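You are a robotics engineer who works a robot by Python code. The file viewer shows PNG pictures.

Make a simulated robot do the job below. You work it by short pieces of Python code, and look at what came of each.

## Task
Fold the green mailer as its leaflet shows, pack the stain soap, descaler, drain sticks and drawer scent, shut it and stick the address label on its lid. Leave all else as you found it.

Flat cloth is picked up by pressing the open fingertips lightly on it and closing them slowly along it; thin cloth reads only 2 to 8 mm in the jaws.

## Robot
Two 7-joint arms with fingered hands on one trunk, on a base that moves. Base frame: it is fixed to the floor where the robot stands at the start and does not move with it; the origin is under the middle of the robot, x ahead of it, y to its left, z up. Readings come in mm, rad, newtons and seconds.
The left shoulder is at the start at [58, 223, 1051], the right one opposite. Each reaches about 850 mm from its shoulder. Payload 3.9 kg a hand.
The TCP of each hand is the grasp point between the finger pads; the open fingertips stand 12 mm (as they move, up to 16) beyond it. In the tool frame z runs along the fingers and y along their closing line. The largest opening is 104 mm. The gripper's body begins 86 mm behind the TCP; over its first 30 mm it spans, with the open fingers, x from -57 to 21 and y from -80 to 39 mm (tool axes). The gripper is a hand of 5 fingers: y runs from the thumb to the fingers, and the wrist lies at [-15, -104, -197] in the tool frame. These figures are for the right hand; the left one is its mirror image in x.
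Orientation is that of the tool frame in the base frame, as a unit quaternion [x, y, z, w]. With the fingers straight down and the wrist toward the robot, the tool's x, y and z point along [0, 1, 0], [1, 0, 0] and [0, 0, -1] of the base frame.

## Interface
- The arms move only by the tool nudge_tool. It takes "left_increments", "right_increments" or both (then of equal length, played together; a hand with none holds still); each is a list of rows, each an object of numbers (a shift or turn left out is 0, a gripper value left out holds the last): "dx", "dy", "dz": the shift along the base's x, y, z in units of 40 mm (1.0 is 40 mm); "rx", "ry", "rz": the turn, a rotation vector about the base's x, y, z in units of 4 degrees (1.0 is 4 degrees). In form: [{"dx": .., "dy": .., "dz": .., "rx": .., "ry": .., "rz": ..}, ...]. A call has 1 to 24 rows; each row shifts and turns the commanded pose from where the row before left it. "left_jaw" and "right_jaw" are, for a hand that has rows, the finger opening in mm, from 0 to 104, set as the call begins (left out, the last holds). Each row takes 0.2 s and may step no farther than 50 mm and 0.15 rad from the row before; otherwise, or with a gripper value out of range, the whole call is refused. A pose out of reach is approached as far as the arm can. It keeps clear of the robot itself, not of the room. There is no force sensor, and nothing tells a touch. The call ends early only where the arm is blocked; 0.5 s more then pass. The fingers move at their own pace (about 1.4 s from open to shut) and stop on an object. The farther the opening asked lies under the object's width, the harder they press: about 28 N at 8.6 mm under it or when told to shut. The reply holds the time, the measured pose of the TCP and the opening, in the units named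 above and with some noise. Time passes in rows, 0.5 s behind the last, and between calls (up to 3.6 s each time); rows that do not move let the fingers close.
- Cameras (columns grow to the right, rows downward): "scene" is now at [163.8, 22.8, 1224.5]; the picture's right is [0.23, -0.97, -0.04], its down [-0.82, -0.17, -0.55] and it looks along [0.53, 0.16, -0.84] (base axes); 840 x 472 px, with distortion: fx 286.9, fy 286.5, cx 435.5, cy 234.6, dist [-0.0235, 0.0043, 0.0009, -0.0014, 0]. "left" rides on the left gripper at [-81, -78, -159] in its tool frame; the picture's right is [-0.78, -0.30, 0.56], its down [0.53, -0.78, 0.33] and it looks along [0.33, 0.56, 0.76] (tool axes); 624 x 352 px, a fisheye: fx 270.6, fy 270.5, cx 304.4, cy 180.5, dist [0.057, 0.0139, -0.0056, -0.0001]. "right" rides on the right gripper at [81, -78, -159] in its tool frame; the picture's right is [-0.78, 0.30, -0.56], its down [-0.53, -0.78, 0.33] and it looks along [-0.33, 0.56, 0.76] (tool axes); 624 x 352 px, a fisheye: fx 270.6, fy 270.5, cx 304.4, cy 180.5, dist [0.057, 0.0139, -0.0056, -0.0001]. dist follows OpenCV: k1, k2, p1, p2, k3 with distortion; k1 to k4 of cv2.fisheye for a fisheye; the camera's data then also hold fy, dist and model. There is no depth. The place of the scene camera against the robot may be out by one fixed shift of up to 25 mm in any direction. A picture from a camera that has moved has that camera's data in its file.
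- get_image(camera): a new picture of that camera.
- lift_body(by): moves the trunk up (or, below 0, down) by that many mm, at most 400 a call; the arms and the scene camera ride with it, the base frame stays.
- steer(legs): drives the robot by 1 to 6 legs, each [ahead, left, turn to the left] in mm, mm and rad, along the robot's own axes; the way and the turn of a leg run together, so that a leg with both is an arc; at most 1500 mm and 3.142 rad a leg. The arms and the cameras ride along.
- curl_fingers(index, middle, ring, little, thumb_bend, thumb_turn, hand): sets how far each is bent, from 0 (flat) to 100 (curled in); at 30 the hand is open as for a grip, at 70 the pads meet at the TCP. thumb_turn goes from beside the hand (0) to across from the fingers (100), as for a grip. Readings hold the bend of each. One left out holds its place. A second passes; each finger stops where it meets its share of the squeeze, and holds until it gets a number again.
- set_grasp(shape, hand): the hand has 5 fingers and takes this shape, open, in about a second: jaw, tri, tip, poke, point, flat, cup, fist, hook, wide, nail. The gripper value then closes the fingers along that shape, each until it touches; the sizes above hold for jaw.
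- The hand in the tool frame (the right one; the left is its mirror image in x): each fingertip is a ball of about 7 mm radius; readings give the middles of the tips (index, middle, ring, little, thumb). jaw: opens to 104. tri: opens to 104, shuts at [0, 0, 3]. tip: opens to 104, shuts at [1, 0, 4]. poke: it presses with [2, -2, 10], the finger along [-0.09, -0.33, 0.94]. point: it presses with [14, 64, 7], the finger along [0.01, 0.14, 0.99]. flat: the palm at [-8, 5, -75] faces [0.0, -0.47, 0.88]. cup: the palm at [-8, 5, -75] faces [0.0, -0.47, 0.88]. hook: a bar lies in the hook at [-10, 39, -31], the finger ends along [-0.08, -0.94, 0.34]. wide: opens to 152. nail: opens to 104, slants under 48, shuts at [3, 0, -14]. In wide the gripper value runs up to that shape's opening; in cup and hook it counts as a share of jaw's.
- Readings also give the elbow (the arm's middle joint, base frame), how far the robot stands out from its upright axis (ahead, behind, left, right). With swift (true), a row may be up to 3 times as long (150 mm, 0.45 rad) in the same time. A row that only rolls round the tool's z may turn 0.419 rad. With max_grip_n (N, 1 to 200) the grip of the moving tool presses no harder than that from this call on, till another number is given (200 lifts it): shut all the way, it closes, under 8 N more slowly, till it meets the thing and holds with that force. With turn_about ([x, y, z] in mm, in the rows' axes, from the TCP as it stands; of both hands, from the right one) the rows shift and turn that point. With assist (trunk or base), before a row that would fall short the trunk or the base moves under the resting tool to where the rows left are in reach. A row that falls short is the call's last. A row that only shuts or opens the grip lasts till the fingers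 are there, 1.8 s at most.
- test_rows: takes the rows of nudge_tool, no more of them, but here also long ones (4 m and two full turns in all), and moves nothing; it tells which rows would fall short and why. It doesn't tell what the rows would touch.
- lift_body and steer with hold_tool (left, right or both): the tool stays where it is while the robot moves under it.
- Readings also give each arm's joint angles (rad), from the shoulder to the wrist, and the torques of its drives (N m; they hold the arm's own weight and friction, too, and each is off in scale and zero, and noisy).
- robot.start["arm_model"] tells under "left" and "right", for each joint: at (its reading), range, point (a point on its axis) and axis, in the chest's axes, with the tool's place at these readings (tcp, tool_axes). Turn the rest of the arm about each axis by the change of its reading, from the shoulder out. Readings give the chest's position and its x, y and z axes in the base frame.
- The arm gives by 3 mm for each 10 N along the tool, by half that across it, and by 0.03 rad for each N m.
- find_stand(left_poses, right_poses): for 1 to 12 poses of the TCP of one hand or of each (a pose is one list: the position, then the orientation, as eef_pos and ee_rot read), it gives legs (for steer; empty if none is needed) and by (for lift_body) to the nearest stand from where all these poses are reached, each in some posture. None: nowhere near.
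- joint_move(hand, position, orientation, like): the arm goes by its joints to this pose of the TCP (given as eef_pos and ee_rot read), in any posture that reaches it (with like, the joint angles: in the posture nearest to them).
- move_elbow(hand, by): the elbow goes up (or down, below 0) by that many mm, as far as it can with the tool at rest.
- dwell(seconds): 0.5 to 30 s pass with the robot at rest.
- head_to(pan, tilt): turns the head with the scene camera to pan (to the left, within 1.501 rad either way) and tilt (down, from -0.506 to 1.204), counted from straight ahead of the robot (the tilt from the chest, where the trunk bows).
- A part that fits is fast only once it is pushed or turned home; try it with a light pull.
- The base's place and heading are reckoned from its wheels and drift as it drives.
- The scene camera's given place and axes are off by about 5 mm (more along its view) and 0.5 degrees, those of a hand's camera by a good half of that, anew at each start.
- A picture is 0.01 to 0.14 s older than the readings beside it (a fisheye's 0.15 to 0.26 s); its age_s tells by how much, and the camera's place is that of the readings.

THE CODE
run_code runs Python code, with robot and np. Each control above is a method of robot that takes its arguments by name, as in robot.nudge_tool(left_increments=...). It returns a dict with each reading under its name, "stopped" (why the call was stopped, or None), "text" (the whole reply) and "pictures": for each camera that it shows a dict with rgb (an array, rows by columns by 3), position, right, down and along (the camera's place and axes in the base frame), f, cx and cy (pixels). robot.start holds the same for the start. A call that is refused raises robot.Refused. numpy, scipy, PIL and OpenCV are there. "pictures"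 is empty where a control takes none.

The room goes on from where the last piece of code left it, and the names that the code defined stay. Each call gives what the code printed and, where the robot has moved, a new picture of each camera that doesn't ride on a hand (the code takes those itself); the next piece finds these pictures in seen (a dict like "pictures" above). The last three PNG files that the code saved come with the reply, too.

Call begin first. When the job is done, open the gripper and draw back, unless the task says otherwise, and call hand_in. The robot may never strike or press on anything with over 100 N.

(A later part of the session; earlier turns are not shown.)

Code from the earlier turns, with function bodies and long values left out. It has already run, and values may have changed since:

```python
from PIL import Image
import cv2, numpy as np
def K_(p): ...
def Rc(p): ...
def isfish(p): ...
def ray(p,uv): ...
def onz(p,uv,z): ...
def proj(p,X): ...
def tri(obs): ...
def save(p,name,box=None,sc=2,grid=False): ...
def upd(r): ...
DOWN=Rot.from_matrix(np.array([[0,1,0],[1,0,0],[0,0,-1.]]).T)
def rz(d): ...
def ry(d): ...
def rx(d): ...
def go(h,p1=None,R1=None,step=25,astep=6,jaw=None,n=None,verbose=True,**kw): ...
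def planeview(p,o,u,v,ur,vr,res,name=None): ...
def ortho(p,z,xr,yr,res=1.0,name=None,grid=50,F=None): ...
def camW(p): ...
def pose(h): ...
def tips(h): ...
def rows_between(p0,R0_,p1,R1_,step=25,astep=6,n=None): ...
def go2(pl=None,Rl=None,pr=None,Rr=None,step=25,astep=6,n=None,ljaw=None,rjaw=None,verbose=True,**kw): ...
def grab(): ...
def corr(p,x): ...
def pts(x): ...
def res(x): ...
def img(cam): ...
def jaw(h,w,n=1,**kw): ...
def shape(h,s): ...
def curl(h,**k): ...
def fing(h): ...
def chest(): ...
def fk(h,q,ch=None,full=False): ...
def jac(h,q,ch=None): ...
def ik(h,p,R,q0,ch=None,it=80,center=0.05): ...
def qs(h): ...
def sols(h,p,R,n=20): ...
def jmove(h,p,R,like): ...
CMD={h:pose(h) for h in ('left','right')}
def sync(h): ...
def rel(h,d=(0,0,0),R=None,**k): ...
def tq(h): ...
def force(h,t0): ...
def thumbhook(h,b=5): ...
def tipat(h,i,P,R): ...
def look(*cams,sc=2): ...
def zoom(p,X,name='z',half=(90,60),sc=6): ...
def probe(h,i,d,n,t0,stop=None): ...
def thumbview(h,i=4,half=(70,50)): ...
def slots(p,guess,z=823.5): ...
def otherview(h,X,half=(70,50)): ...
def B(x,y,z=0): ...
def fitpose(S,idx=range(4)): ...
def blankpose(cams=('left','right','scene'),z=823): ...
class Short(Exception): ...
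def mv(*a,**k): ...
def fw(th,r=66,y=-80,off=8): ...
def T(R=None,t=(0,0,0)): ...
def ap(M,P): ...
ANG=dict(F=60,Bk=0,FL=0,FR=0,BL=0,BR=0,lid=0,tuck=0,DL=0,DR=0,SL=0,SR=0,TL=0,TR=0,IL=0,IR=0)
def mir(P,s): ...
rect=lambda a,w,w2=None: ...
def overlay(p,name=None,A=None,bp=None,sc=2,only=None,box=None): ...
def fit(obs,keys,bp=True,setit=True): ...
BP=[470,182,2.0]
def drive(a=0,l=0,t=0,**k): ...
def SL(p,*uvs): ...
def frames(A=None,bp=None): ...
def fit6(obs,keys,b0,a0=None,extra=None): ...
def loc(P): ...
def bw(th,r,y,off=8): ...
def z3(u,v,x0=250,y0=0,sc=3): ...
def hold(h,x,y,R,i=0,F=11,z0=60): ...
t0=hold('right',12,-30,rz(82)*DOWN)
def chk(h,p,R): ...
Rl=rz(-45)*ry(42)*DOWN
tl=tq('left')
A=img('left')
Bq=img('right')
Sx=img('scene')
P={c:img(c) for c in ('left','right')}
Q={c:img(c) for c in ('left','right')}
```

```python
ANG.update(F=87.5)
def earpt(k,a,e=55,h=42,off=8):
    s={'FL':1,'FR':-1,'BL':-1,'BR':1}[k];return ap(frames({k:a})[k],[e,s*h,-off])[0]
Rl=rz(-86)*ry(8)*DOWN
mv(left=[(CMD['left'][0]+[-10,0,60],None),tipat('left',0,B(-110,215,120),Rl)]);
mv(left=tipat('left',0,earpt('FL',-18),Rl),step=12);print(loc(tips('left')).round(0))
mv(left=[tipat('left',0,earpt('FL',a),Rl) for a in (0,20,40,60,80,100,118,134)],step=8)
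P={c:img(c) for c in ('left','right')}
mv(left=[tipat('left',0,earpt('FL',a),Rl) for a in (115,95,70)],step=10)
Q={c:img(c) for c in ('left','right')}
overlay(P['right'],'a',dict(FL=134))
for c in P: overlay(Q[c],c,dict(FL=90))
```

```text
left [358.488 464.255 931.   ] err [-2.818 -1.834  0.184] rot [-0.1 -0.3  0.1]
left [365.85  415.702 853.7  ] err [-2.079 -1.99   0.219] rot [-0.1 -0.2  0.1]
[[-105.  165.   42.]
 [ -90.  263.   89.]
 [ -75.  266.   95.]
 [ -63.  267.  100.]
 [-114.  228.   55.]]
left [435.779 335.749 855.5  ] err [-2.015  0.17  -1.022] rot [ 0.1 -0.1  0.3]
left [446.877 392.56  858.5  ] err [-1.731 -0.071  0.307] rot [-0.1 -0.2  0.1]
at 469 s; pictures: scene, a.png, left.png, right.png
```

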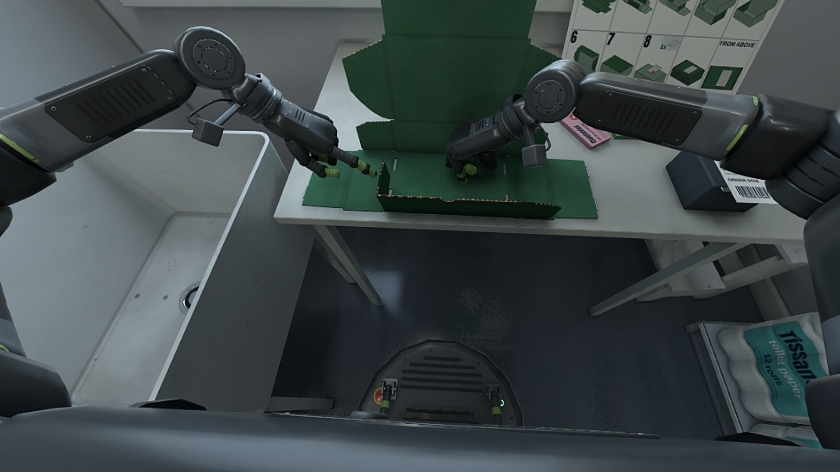

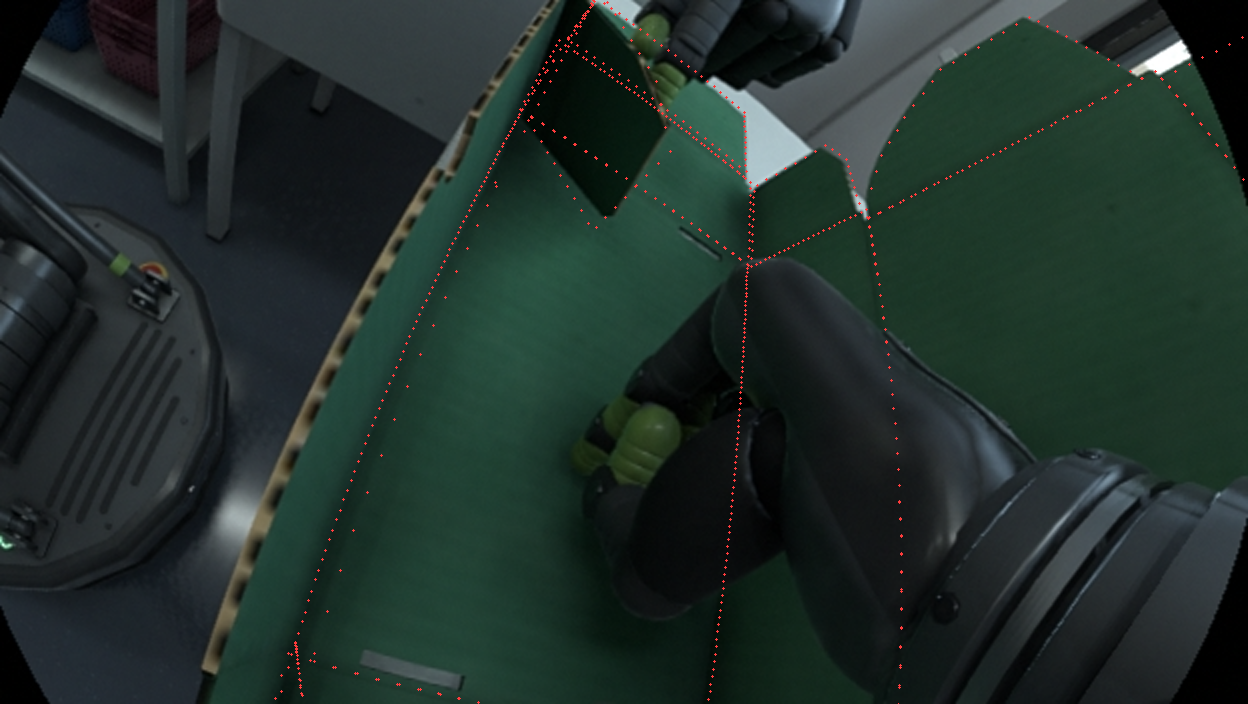

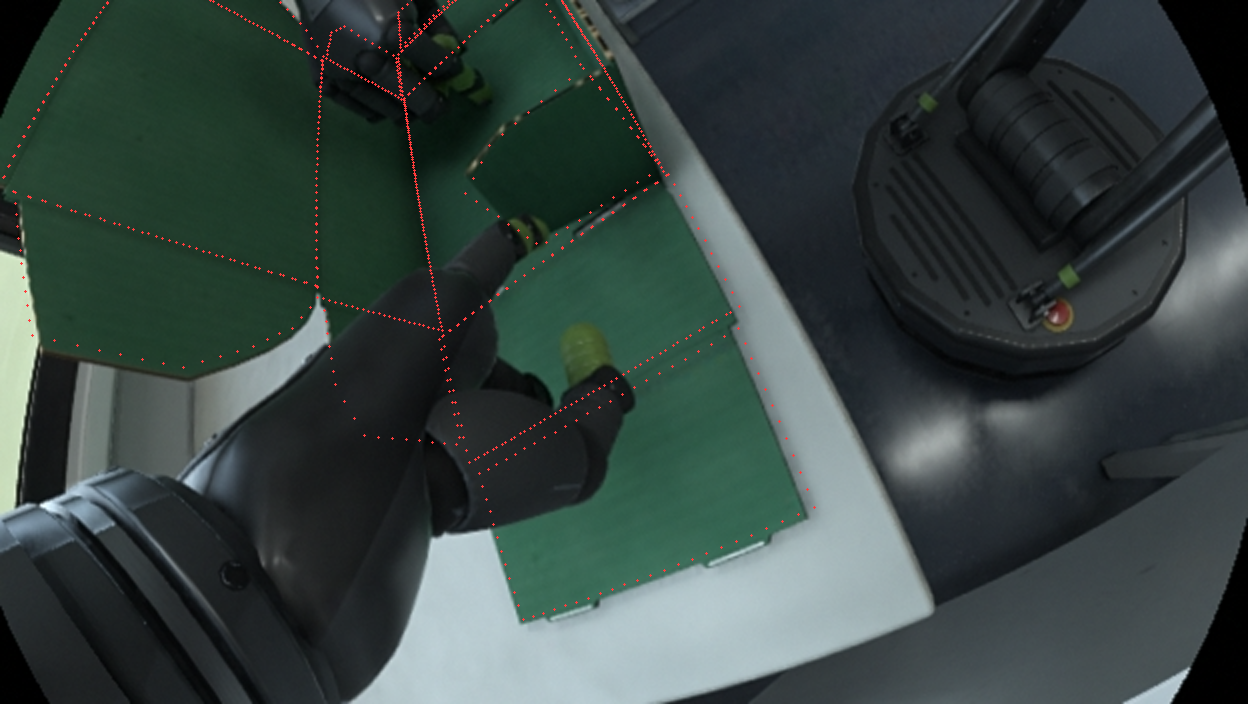

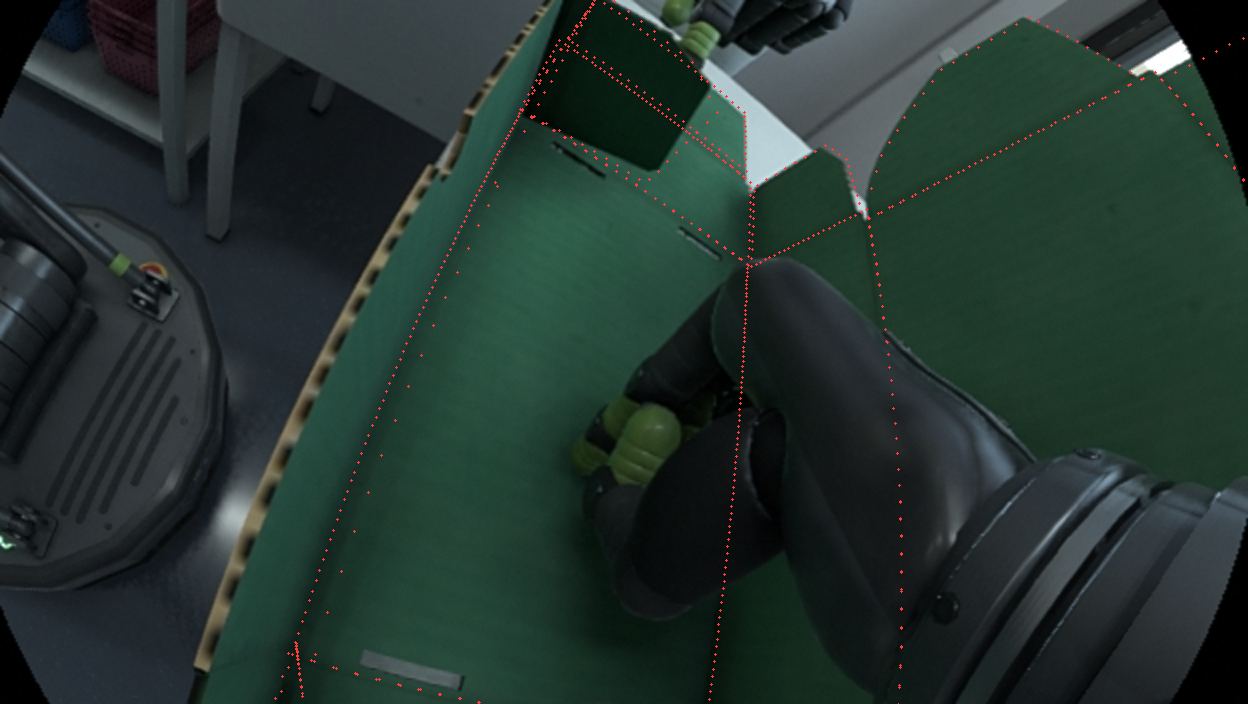

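```python
ANG.update(FL=88,F=75)
mv(left=[tipat('left',0,B(-10,215,45),Rl),tipat('left',0,B(112,215,45),Rl),tipat('left',0,earpt('BL',-20),Rl)],step=15);print(loc(tips('left')).round(0))
mv(left=[tipat('left',0,earpt('BL',a),Rl) for a in (0,20,40,60,80,100,118,135)],step=8)
P={c:img(c) for c in ('left','right')}
mv(left=[tipat('left',0,earpt('BL',a),Rl) for a in (115,95,70)],step=10)
mv(left=tipat('left',0,B(20,230,70),Rl))
Q={c:img(c) for c in ('left','right')}
overlay(P['right'],'a',dict(BL=134))
for c in P: overlay(Q[c],c,dict(BL=90))
```

```text
left [576.933 417.173 849.9  ] err [-1.364 -0.725 -0.843] rot [ 0.1 -0.1  0.2]
[[106. 165.  39.]
 [121. 264.  85.]
 [136. 267.  91.]
 [148. 267.  96.]
 [ 97. 229.  51.]]
left [507.561 335.281 857.8  ] err [-0.438 -0.259 -0.2  ] rot [-0.  -0.1 -0.1]
left [492.495 397.497 857.1  ] err [-1.208  0.3    0.48 ] rot [-0.  -0.1  0.3]
left [490.366 479.752 883.4  ] err [-1.578 -0.582  0.319] rot [-0.2 -0.2  0.1]
at 482 s; pictures: scene, a.png, left.png, right.png
```

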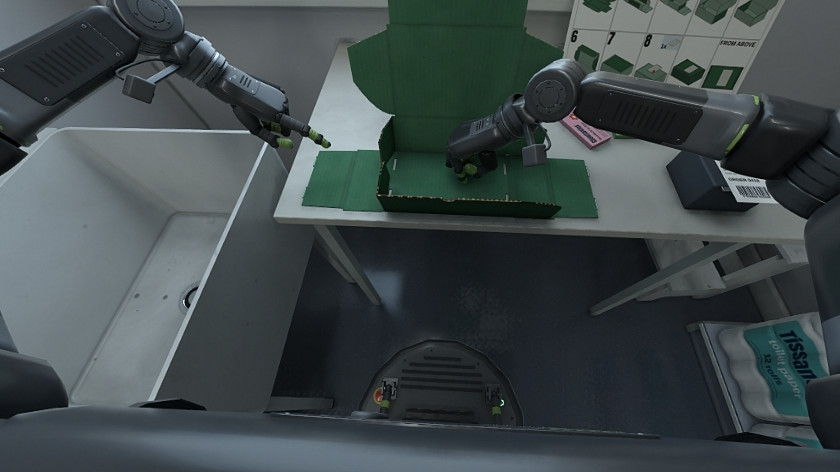

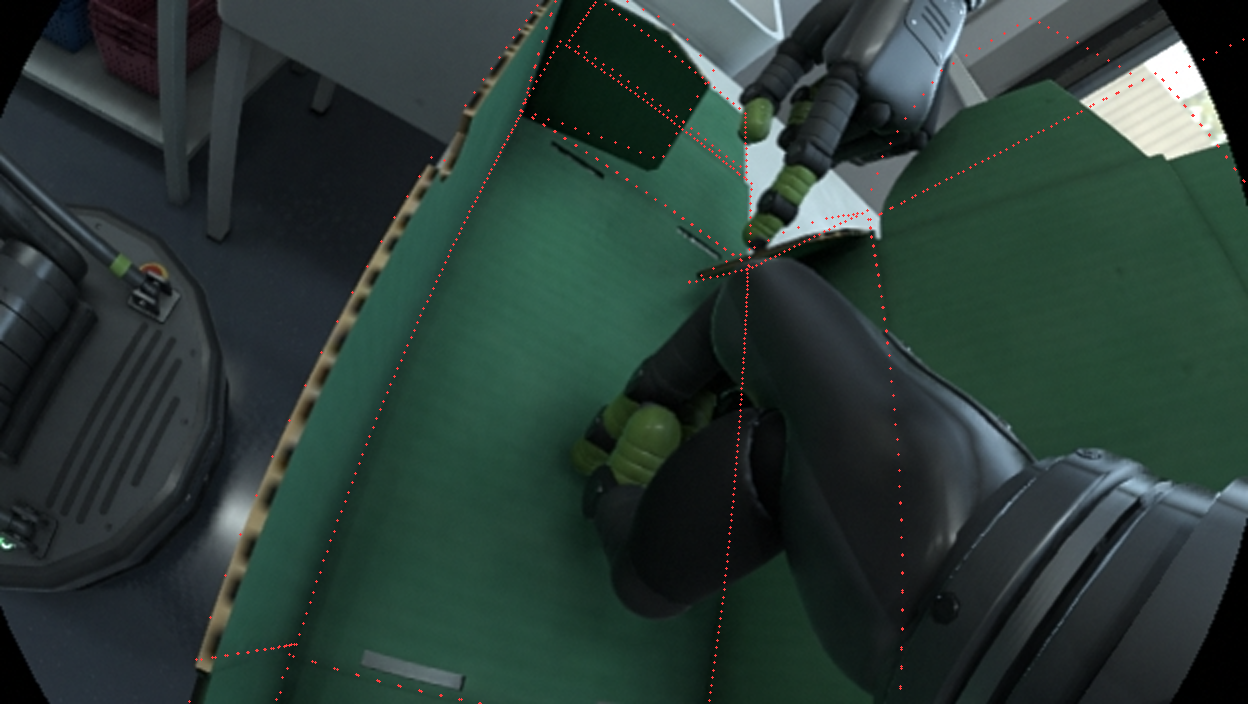

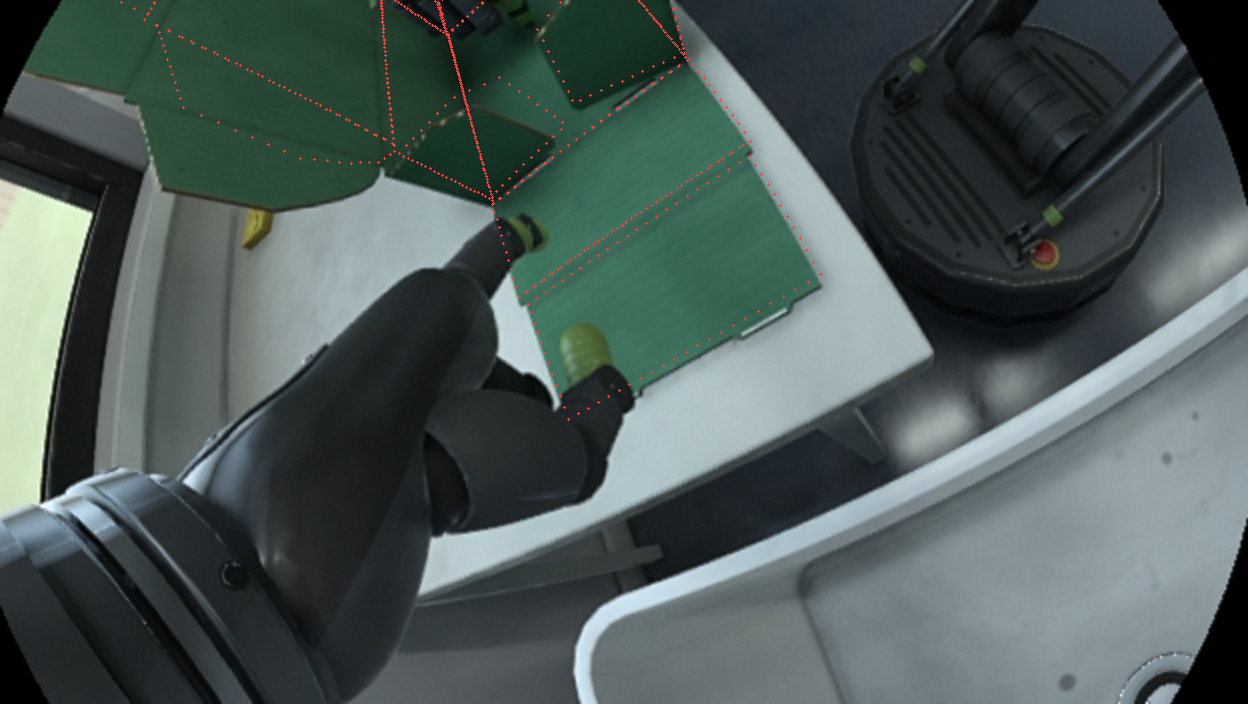

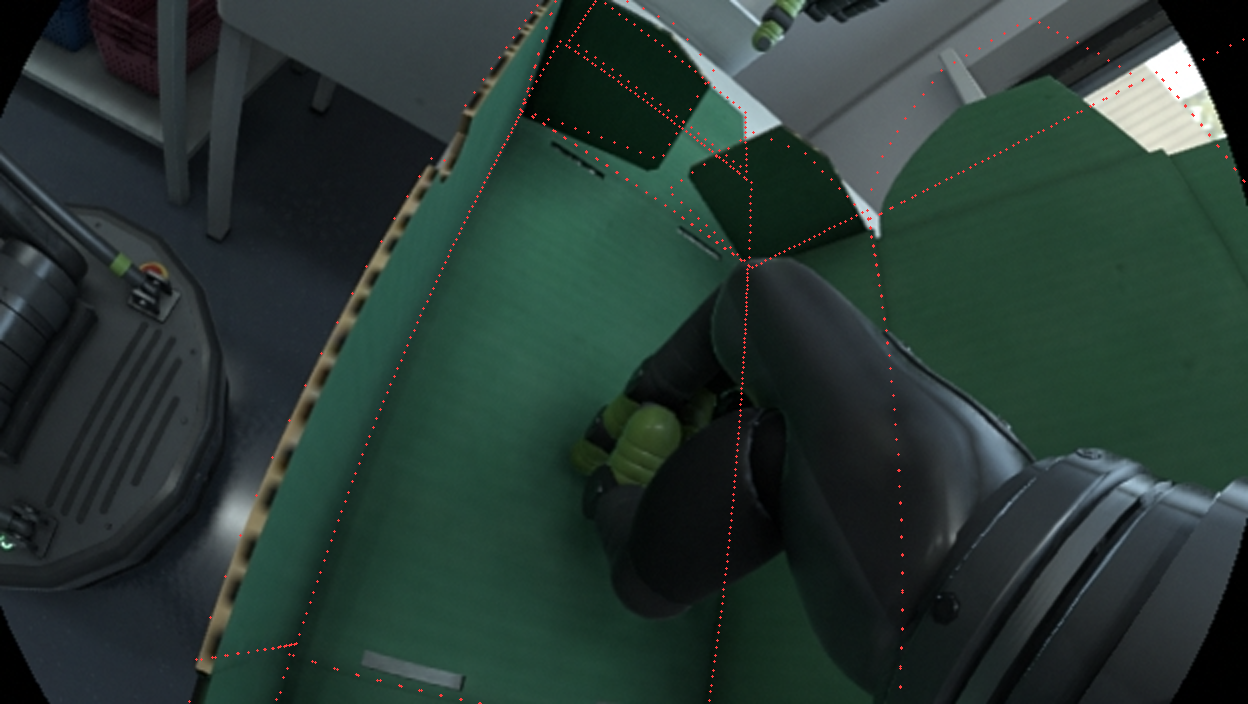

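```python
ANG.update(BL=86,Bk=74)
mv(right=[(CMD['right'][0]+[0,0,70],None),(CMD['right'][0]+[-10,-200,100],None)],left=[(CMD['left'][0]+[0,0,60],None),(CMD['left'][0]+[-10,-60,90],None)],step=15)
shape('left','poke');shape('right','point');shape('left','poke');curl('right',index=0);curl('right',index=0);fing('left');fing('right')
Sx=img('scene')
Rl=rz(-82)*DOWN
mv(left=tipat('left',0,B(8,20,140),Rl))
tl=hold('left',8,20,Rl,F=9)
A=img('left');overlay(A,'left');overlay(Sx,'a',sc=3,box=(250,0,650,280))
```

```text
left [479.598 420.682 971.4  ] err [-2.347  0.349 -1.681] rot [ 0.1 -0.1  0.3]
right [456.373 -77.749 923.4  ] err [-0.305  1.968 -2.5  ] rot [-0.1  0.1  0. ]
poke 0.0 [71.0, 93.0, 95.0, 96.0, 100.0, 100.0] [[-3.0, 1.5, 3.0], [9.4, -4.9, -47.2], [25.0, -6.7, -55.2], [37.4, -7.9, -62.4], [-6.3, -3.1, -41.3]]
fingers 53.3 [0.0, 100.0, 100.0, 100.0, 98.0, 87.0] [[12.1, 98.9, -26.4], [-9.1, -7.4, -56.7], [-24.0, -10.0, -61.9], [-37.0, -10.6, -67.3], [18.7, 31.1, -26.7]]
left [473.801 173.029 963.9  ] err [-2.965 -0.998 -1.1  ] rot [ 0.2 -0.3  0.2]
left holds [ 6.1 21.2  8.8] [-0.5 -1.2 11.6]
at 501 s; pictures: scene, left.png, a.png
```

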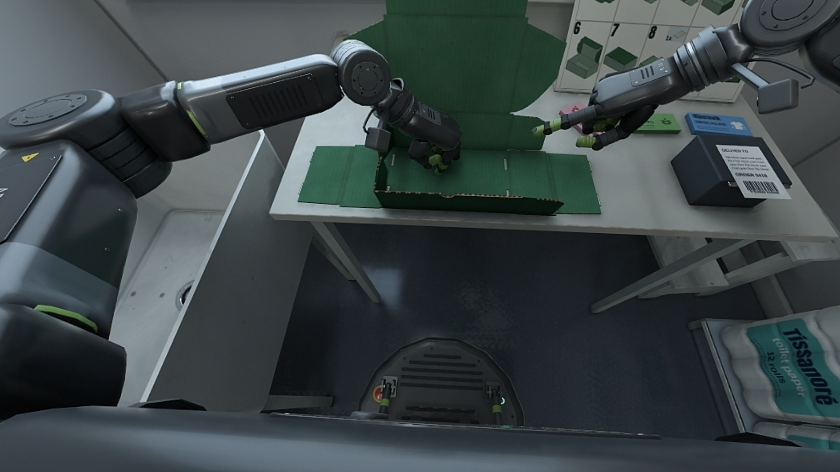

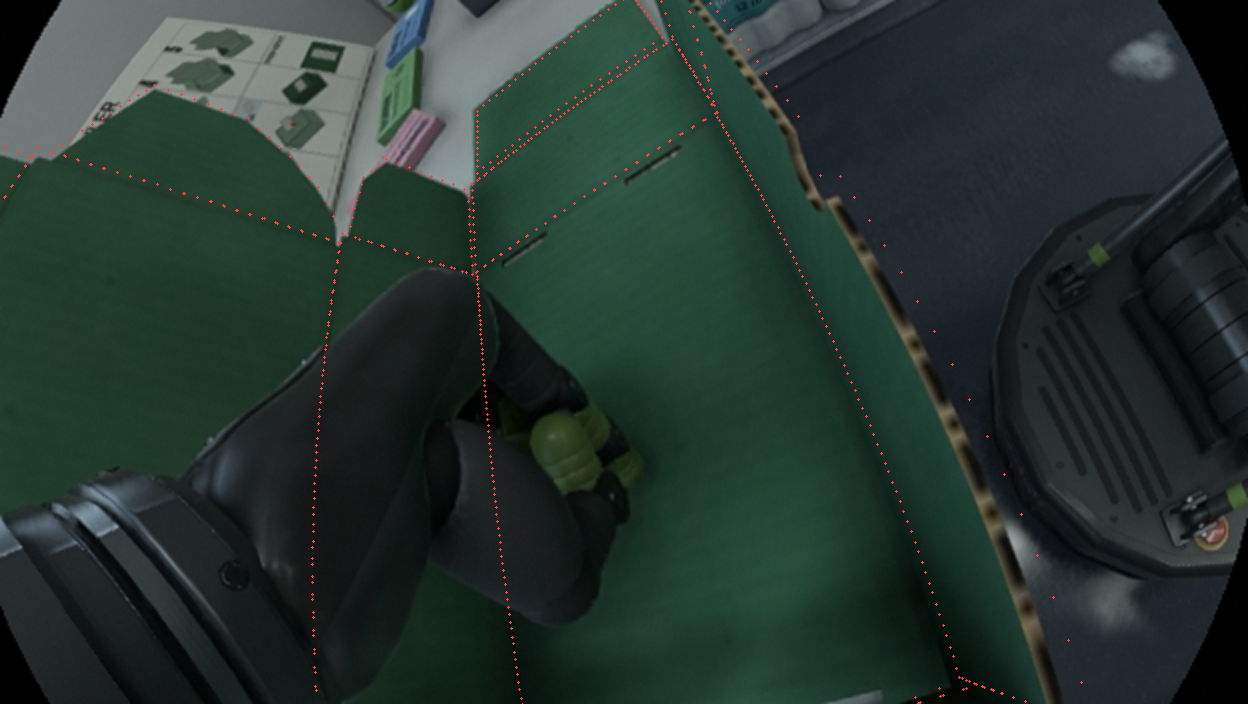

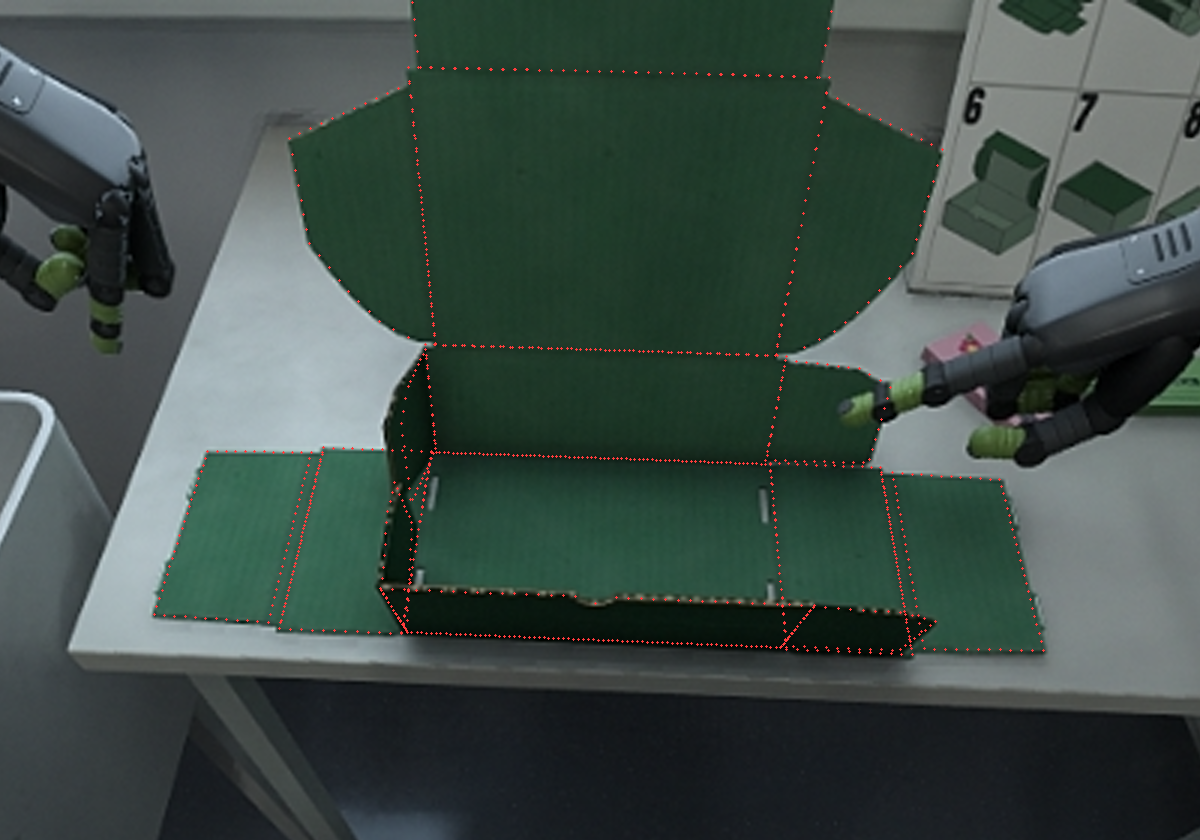

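```python
ANG.update(BL=80,F=77)
Rr=rz(86)*ry(8)*DOWN
mv(right=[tipat('right',0,B(-30,-215,110),Rr),tipat('right',0,B(-115,-205,100),Rr)])
mv(right=tipat('right',0,earpt('FR',-20),Rr),step=12)
mv(right=[tipat('right',0,earpt('FR',a),Rr) for a in (0,20,40,60,80,100,120,140)],step=8)
a=img('left')
mv(right=[tipat('right',0,earpt('FR',a),Rr) for a in (115,95,70)],step=10)
mv(right=[tipat('right',0,B(-10,-210,48),Rr),tipat('right',0,B(116,-210,48),Rr),tipat('right',0,earpt('BR',-20),Rr)],step=15)
mv(right=[tipat('right',0,earpt('BR',a),Rr) for a in (0,20,40,60,80,100,120,141)],step=8)
b=img('left')
mv(right=[tipat('right',0,earpt('BR',a),Rr) for a in (115,95,70)],step=10)
mv(right=tipat('right',0,B(20,-230,90),Rr))
Image.fromarray(np.vstack([overlay(a,None,dict(FR=140),sc=1.5),overlay(b,None,dict(FR=92,BR=141),sc=1.5)])).save('a.png')
Q={c:img(c) for c in ('left','right')}
for c in Q: overlay(Q[c],c,dict(FR=92,BR=92))
```

```text
right [ 356.294 -152.964  906.9  ] err [-0.255  2.428 -2.721] rot [-0.1  0.1 -0.2]
right [ 357.451 -114.749  843.   ] err [-2.399  1.582 -2.622] rot [ 0.   0.1 -0.3]
right [425.214 -27.452 860.5  ] err [-0.493  2.777 -0.376] rot [ 0.2  0.3 -0.3]
right [430.925 -86.704 865.1  ] err [-0.04   0.644 -2.164] rot [-0.1  0.2 -0. ]
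right [ 583.489 -110.97   843.7  ] err [-1.593  1.286 -0.653] rot [-0.   0.4 -0. ]
right [518.46  -26.763 861.   ] err [-1.848 -1.001 -1.864] rot [-0.   0.4  0.1]
right [514.327 -96.641 857.6  ] err [-1.953  0.281 -2.706] rot [-0.   0.4 -0.2]
right [ 493.54  -179.936  897.7  ] err [ 1.562 -0.822 -1.584] rot [-0.   0.4 -0. ]
at 528 s; pictures: scene, a.png, left.png, right.png
```

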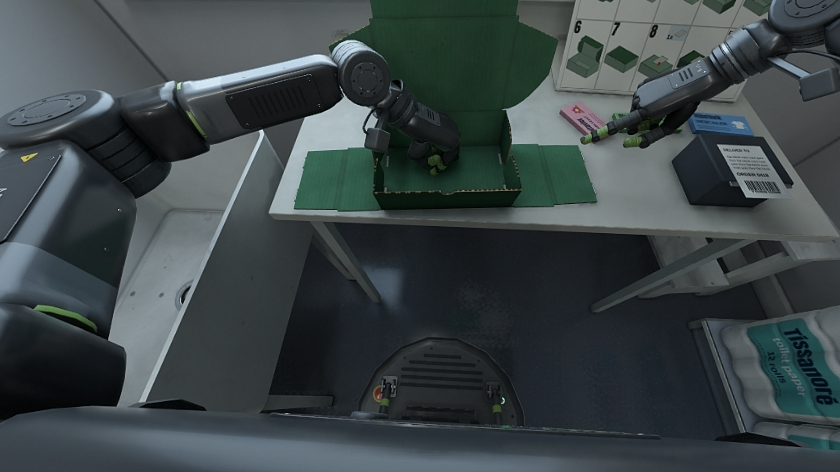

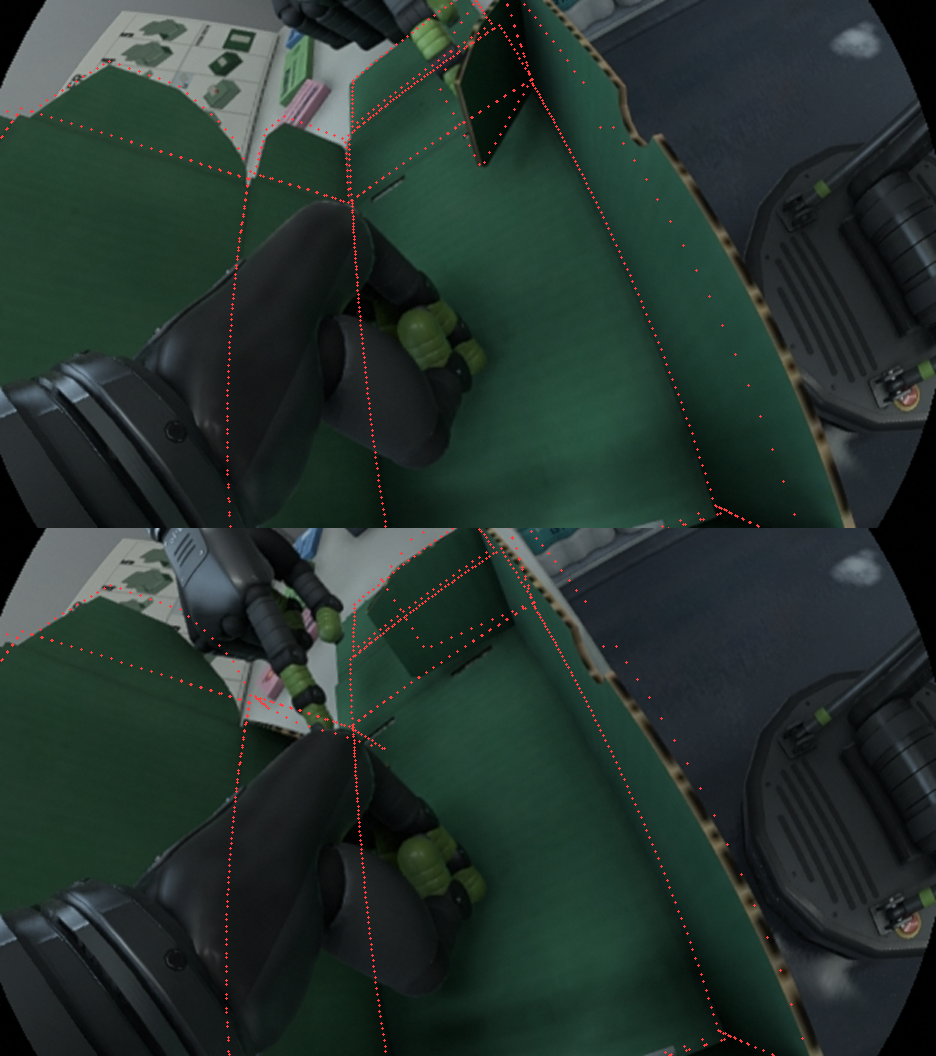

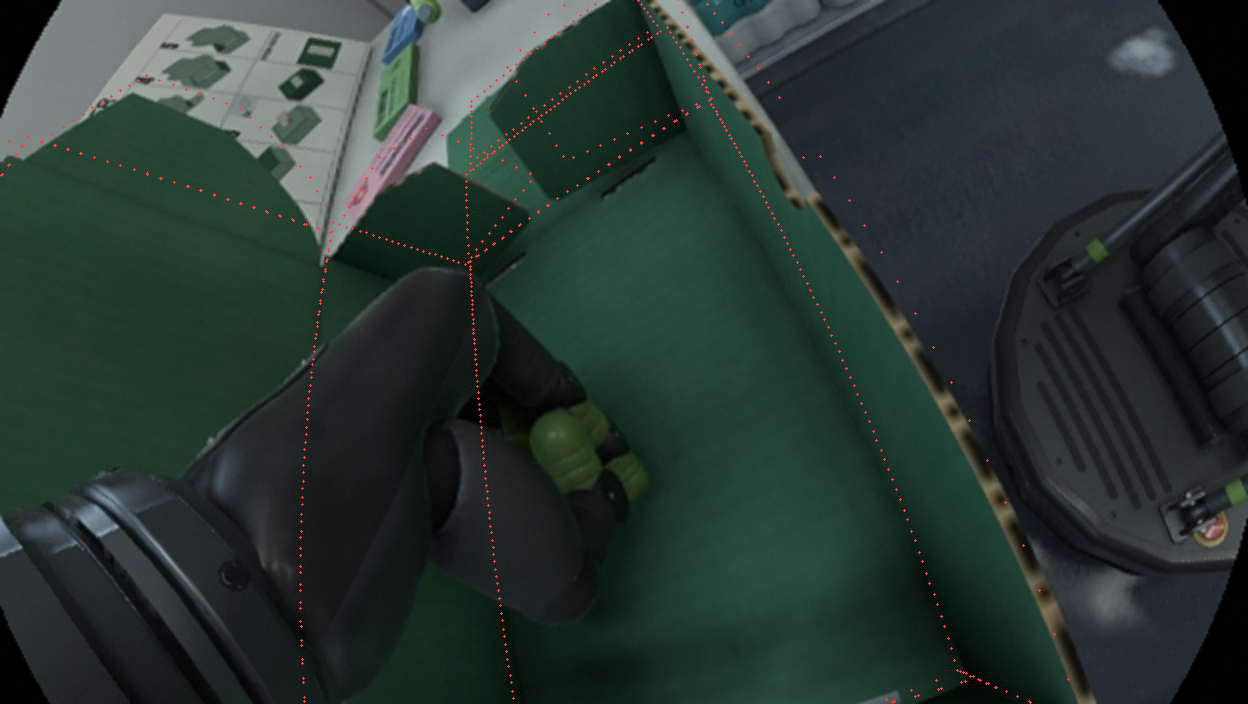

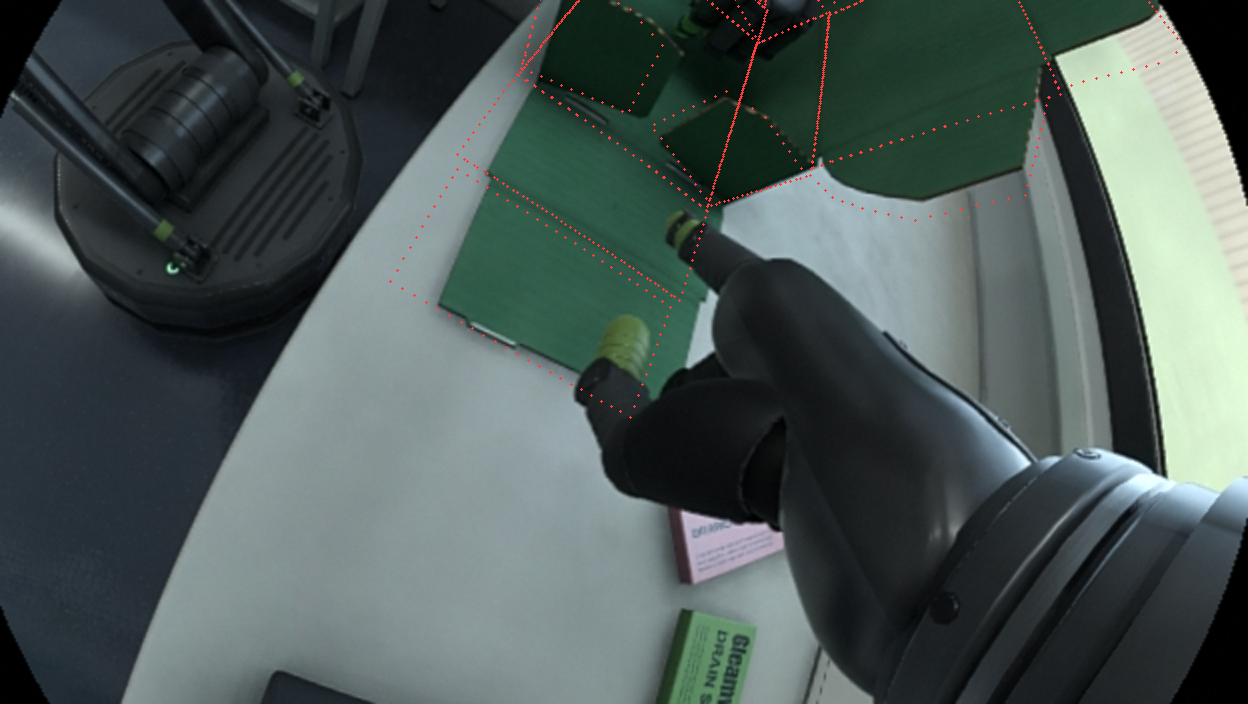

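```python
mv(left=[(CMD['left'][0]+[0,0,130],None),([440,370,990],rz(-55)*DOWN)],right=[(CMD['right'][0]+[0,0,60],None),([440,-50,990],rz(55)*DOWN)],step=15)
shape('right','tri');jaw('right',60,n=3)
ANG.update(FR=88,BR=88,F=75,Bk=70);BP[:]=[470,158,4]
A=img('left');Bq=img('right');Sx=img('scene')
overlay(A,'left');overlay(Bq,'right');overlay(Sx,'a',sc=3,box=(250,0,650,280))
```

```text
left [437.069 368.897 989.6  ] err [-2.931 -1.103 -0.4  ] rot [ 0.4 -0.2  0.2]
right [439.667 -49.617 988.9  ] err [-0.333  0.383 -1.1  ] rot [0.1 0.2 0.2]
at 536 s; pictures: scene, left.png, right.png, a.png
```

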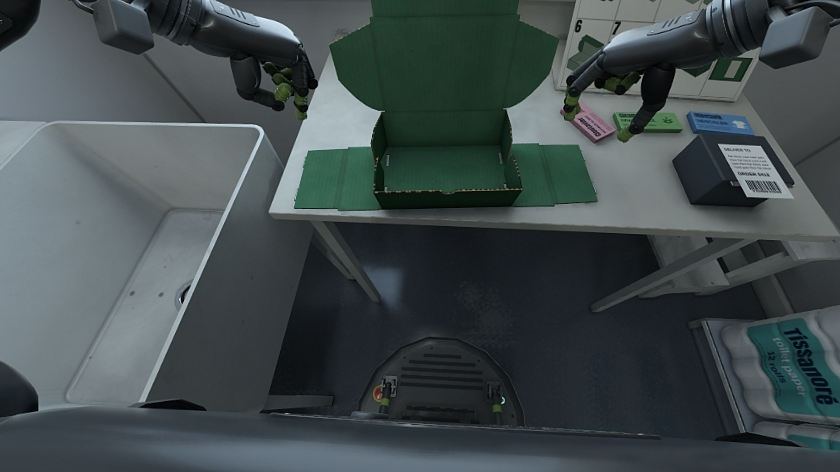

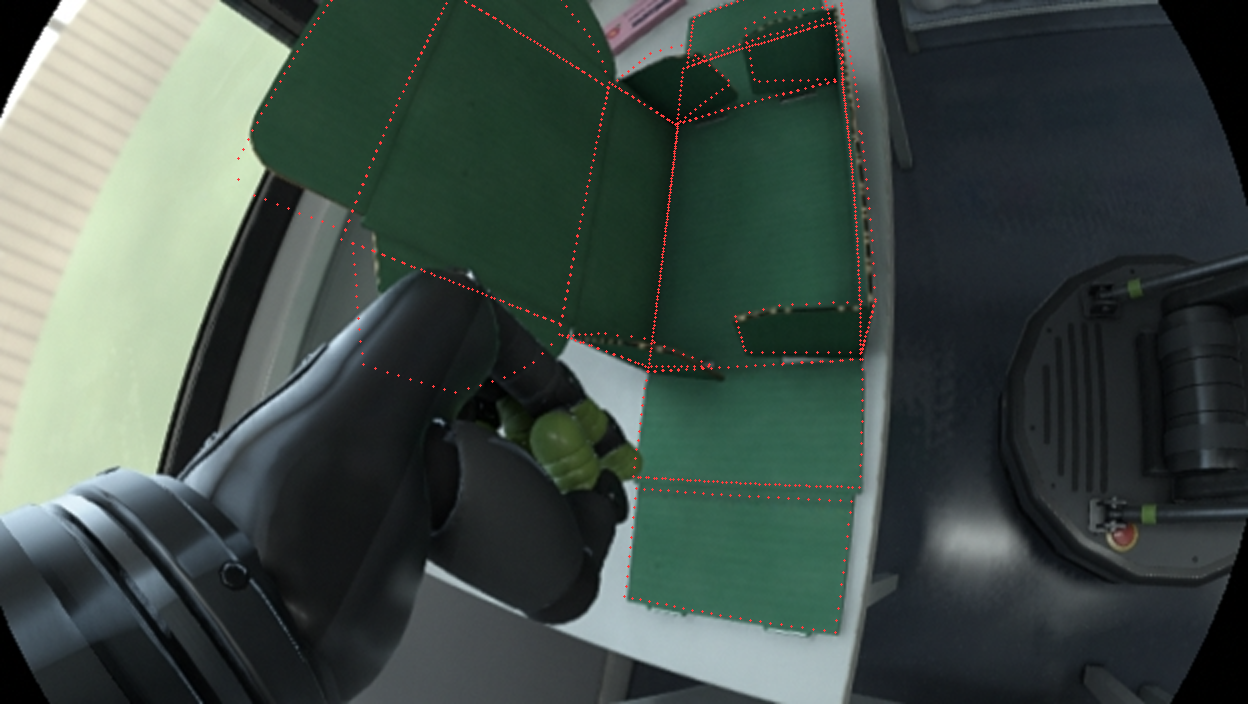

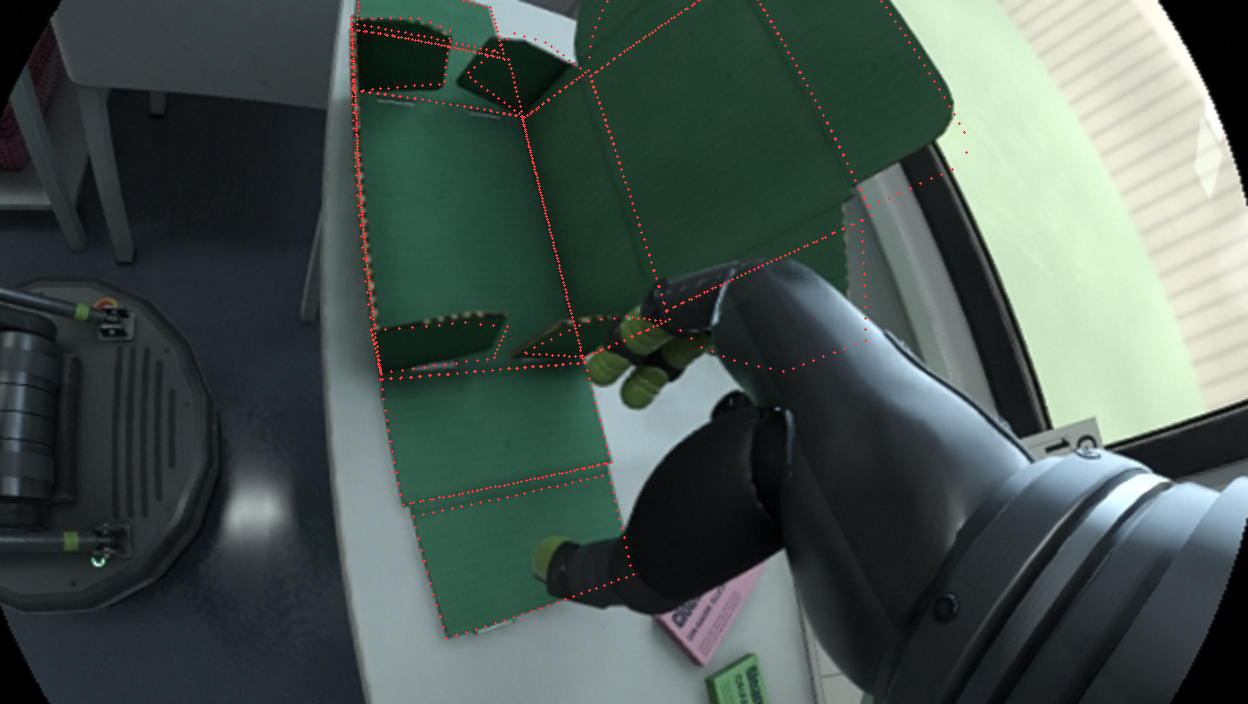

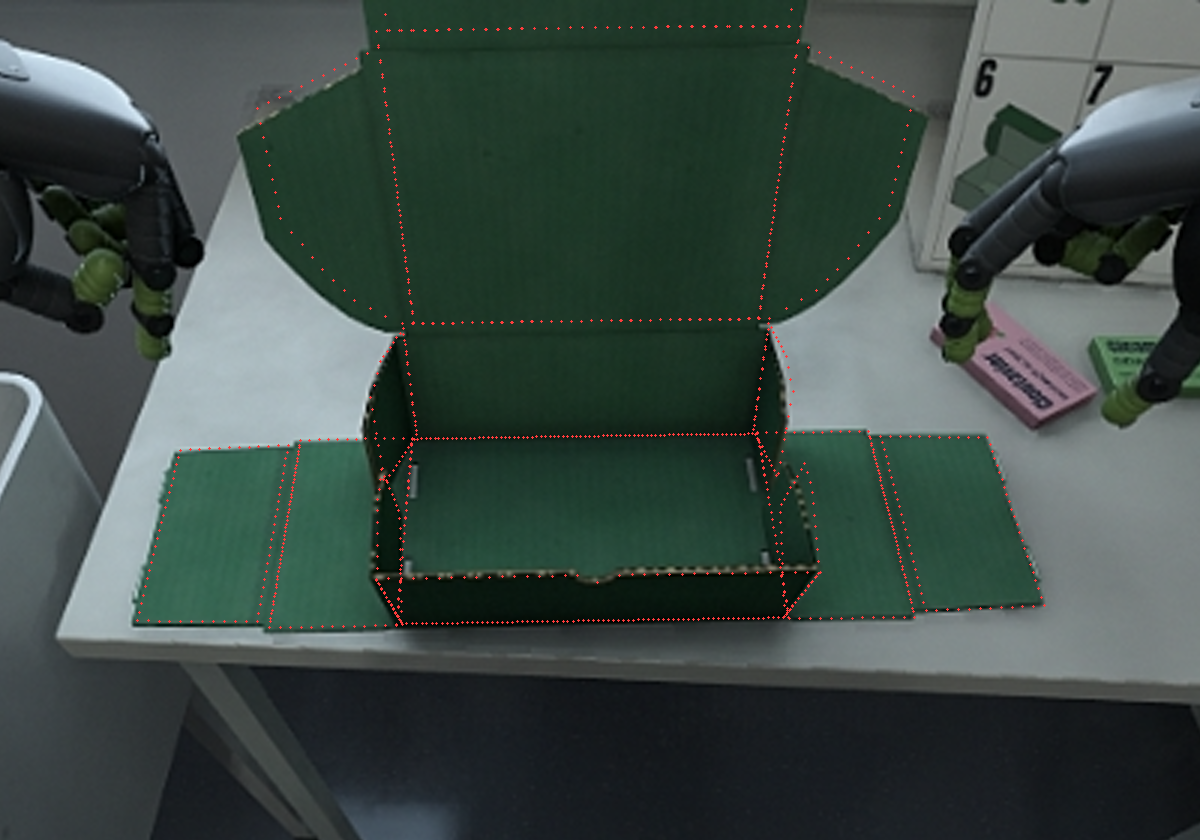

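```python
ANG.update(F=76,Bk=78,FR=96,BR=92,BL=80,FL=88,lid=2)
print(onz(Sx,[z3(60,637),z3(1199,682)],822),onz(A,[(433,225),(440,125)],822),onz(Bq,[(163,150),(175,300)],822))
Rr=rz(4)*ry(-4)*DOWN
jaw('right',45,n=3)
mv(right=(B(-92,0,125),Rr));print(qs('right'))
mv(right=(B(-88,0,52),Rr),step=10)
jaw('right',0,n=6,max_grip_n=10);fing('right')
mv(right=([324,140,875],rz(0)*ry(-2)*DOWN),step=4)
a=img('left')
jaw('right',36,n=4);rel('right',(0,0,70),step=12)
mv(right=([400,-50,990],rz(55)*DOWN))
BP[:]=[408,140,0]
A=img('left');Bq=img('right');Sx=img('scene')
overlay(A,'left');overlay(Bq,'right');overlay(Sx,'a',sc=3,box=(250,0,650,280))
```

```text
[[ 366.1    478.321  822.   ]
 [ 369.266 -211.03   822.   ]] [[376.779 329.212 822.   ]
 [374.798 197.692 822.   ]] [[369.787  85.054 822.   ]
 [368.477 -96.484 822.   ]]
right [376.875 153.646 946.7  ] err [-1.35   2.063 -0.3  ] rot [ 0.  -0.1 -0.2]
[ 1.834  0.323 -1.611  2.246  1.012 -1.682  1.843]
right [380.692 151.578 872.8  ] err [-1.522 -0.284 -1.2  ] rot [ 0.  -0.1 -0.2]
tri 0.0 [70.0, 71.0, 100.0, 100.0, 69.0, 100.0] [[9.5, 3.3, 3.7], [-7.7, 5.5, 3.1], [-25.1, -6.3, -63.9], [-37.4, -6.2, -68.6], [-0.2, -9.3, 3.4]]
right [322.299 140.741 874.7  ] err [-1.701  0.741 -0.3  ] rot [-0.1 -0.  -0.1]
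right [324.888 138.813 944.7  ] err [ 0.888 -1.187 -0.3  ] rot [-0.  0. -0.]
right [398.588 -52.407 988.3  ] err [-1.412 -2.407 -1.7  ] rot [ 0.6  0.1 -0.1]
at 555 s; pictures: scene, left.png, right.png, a.png
```

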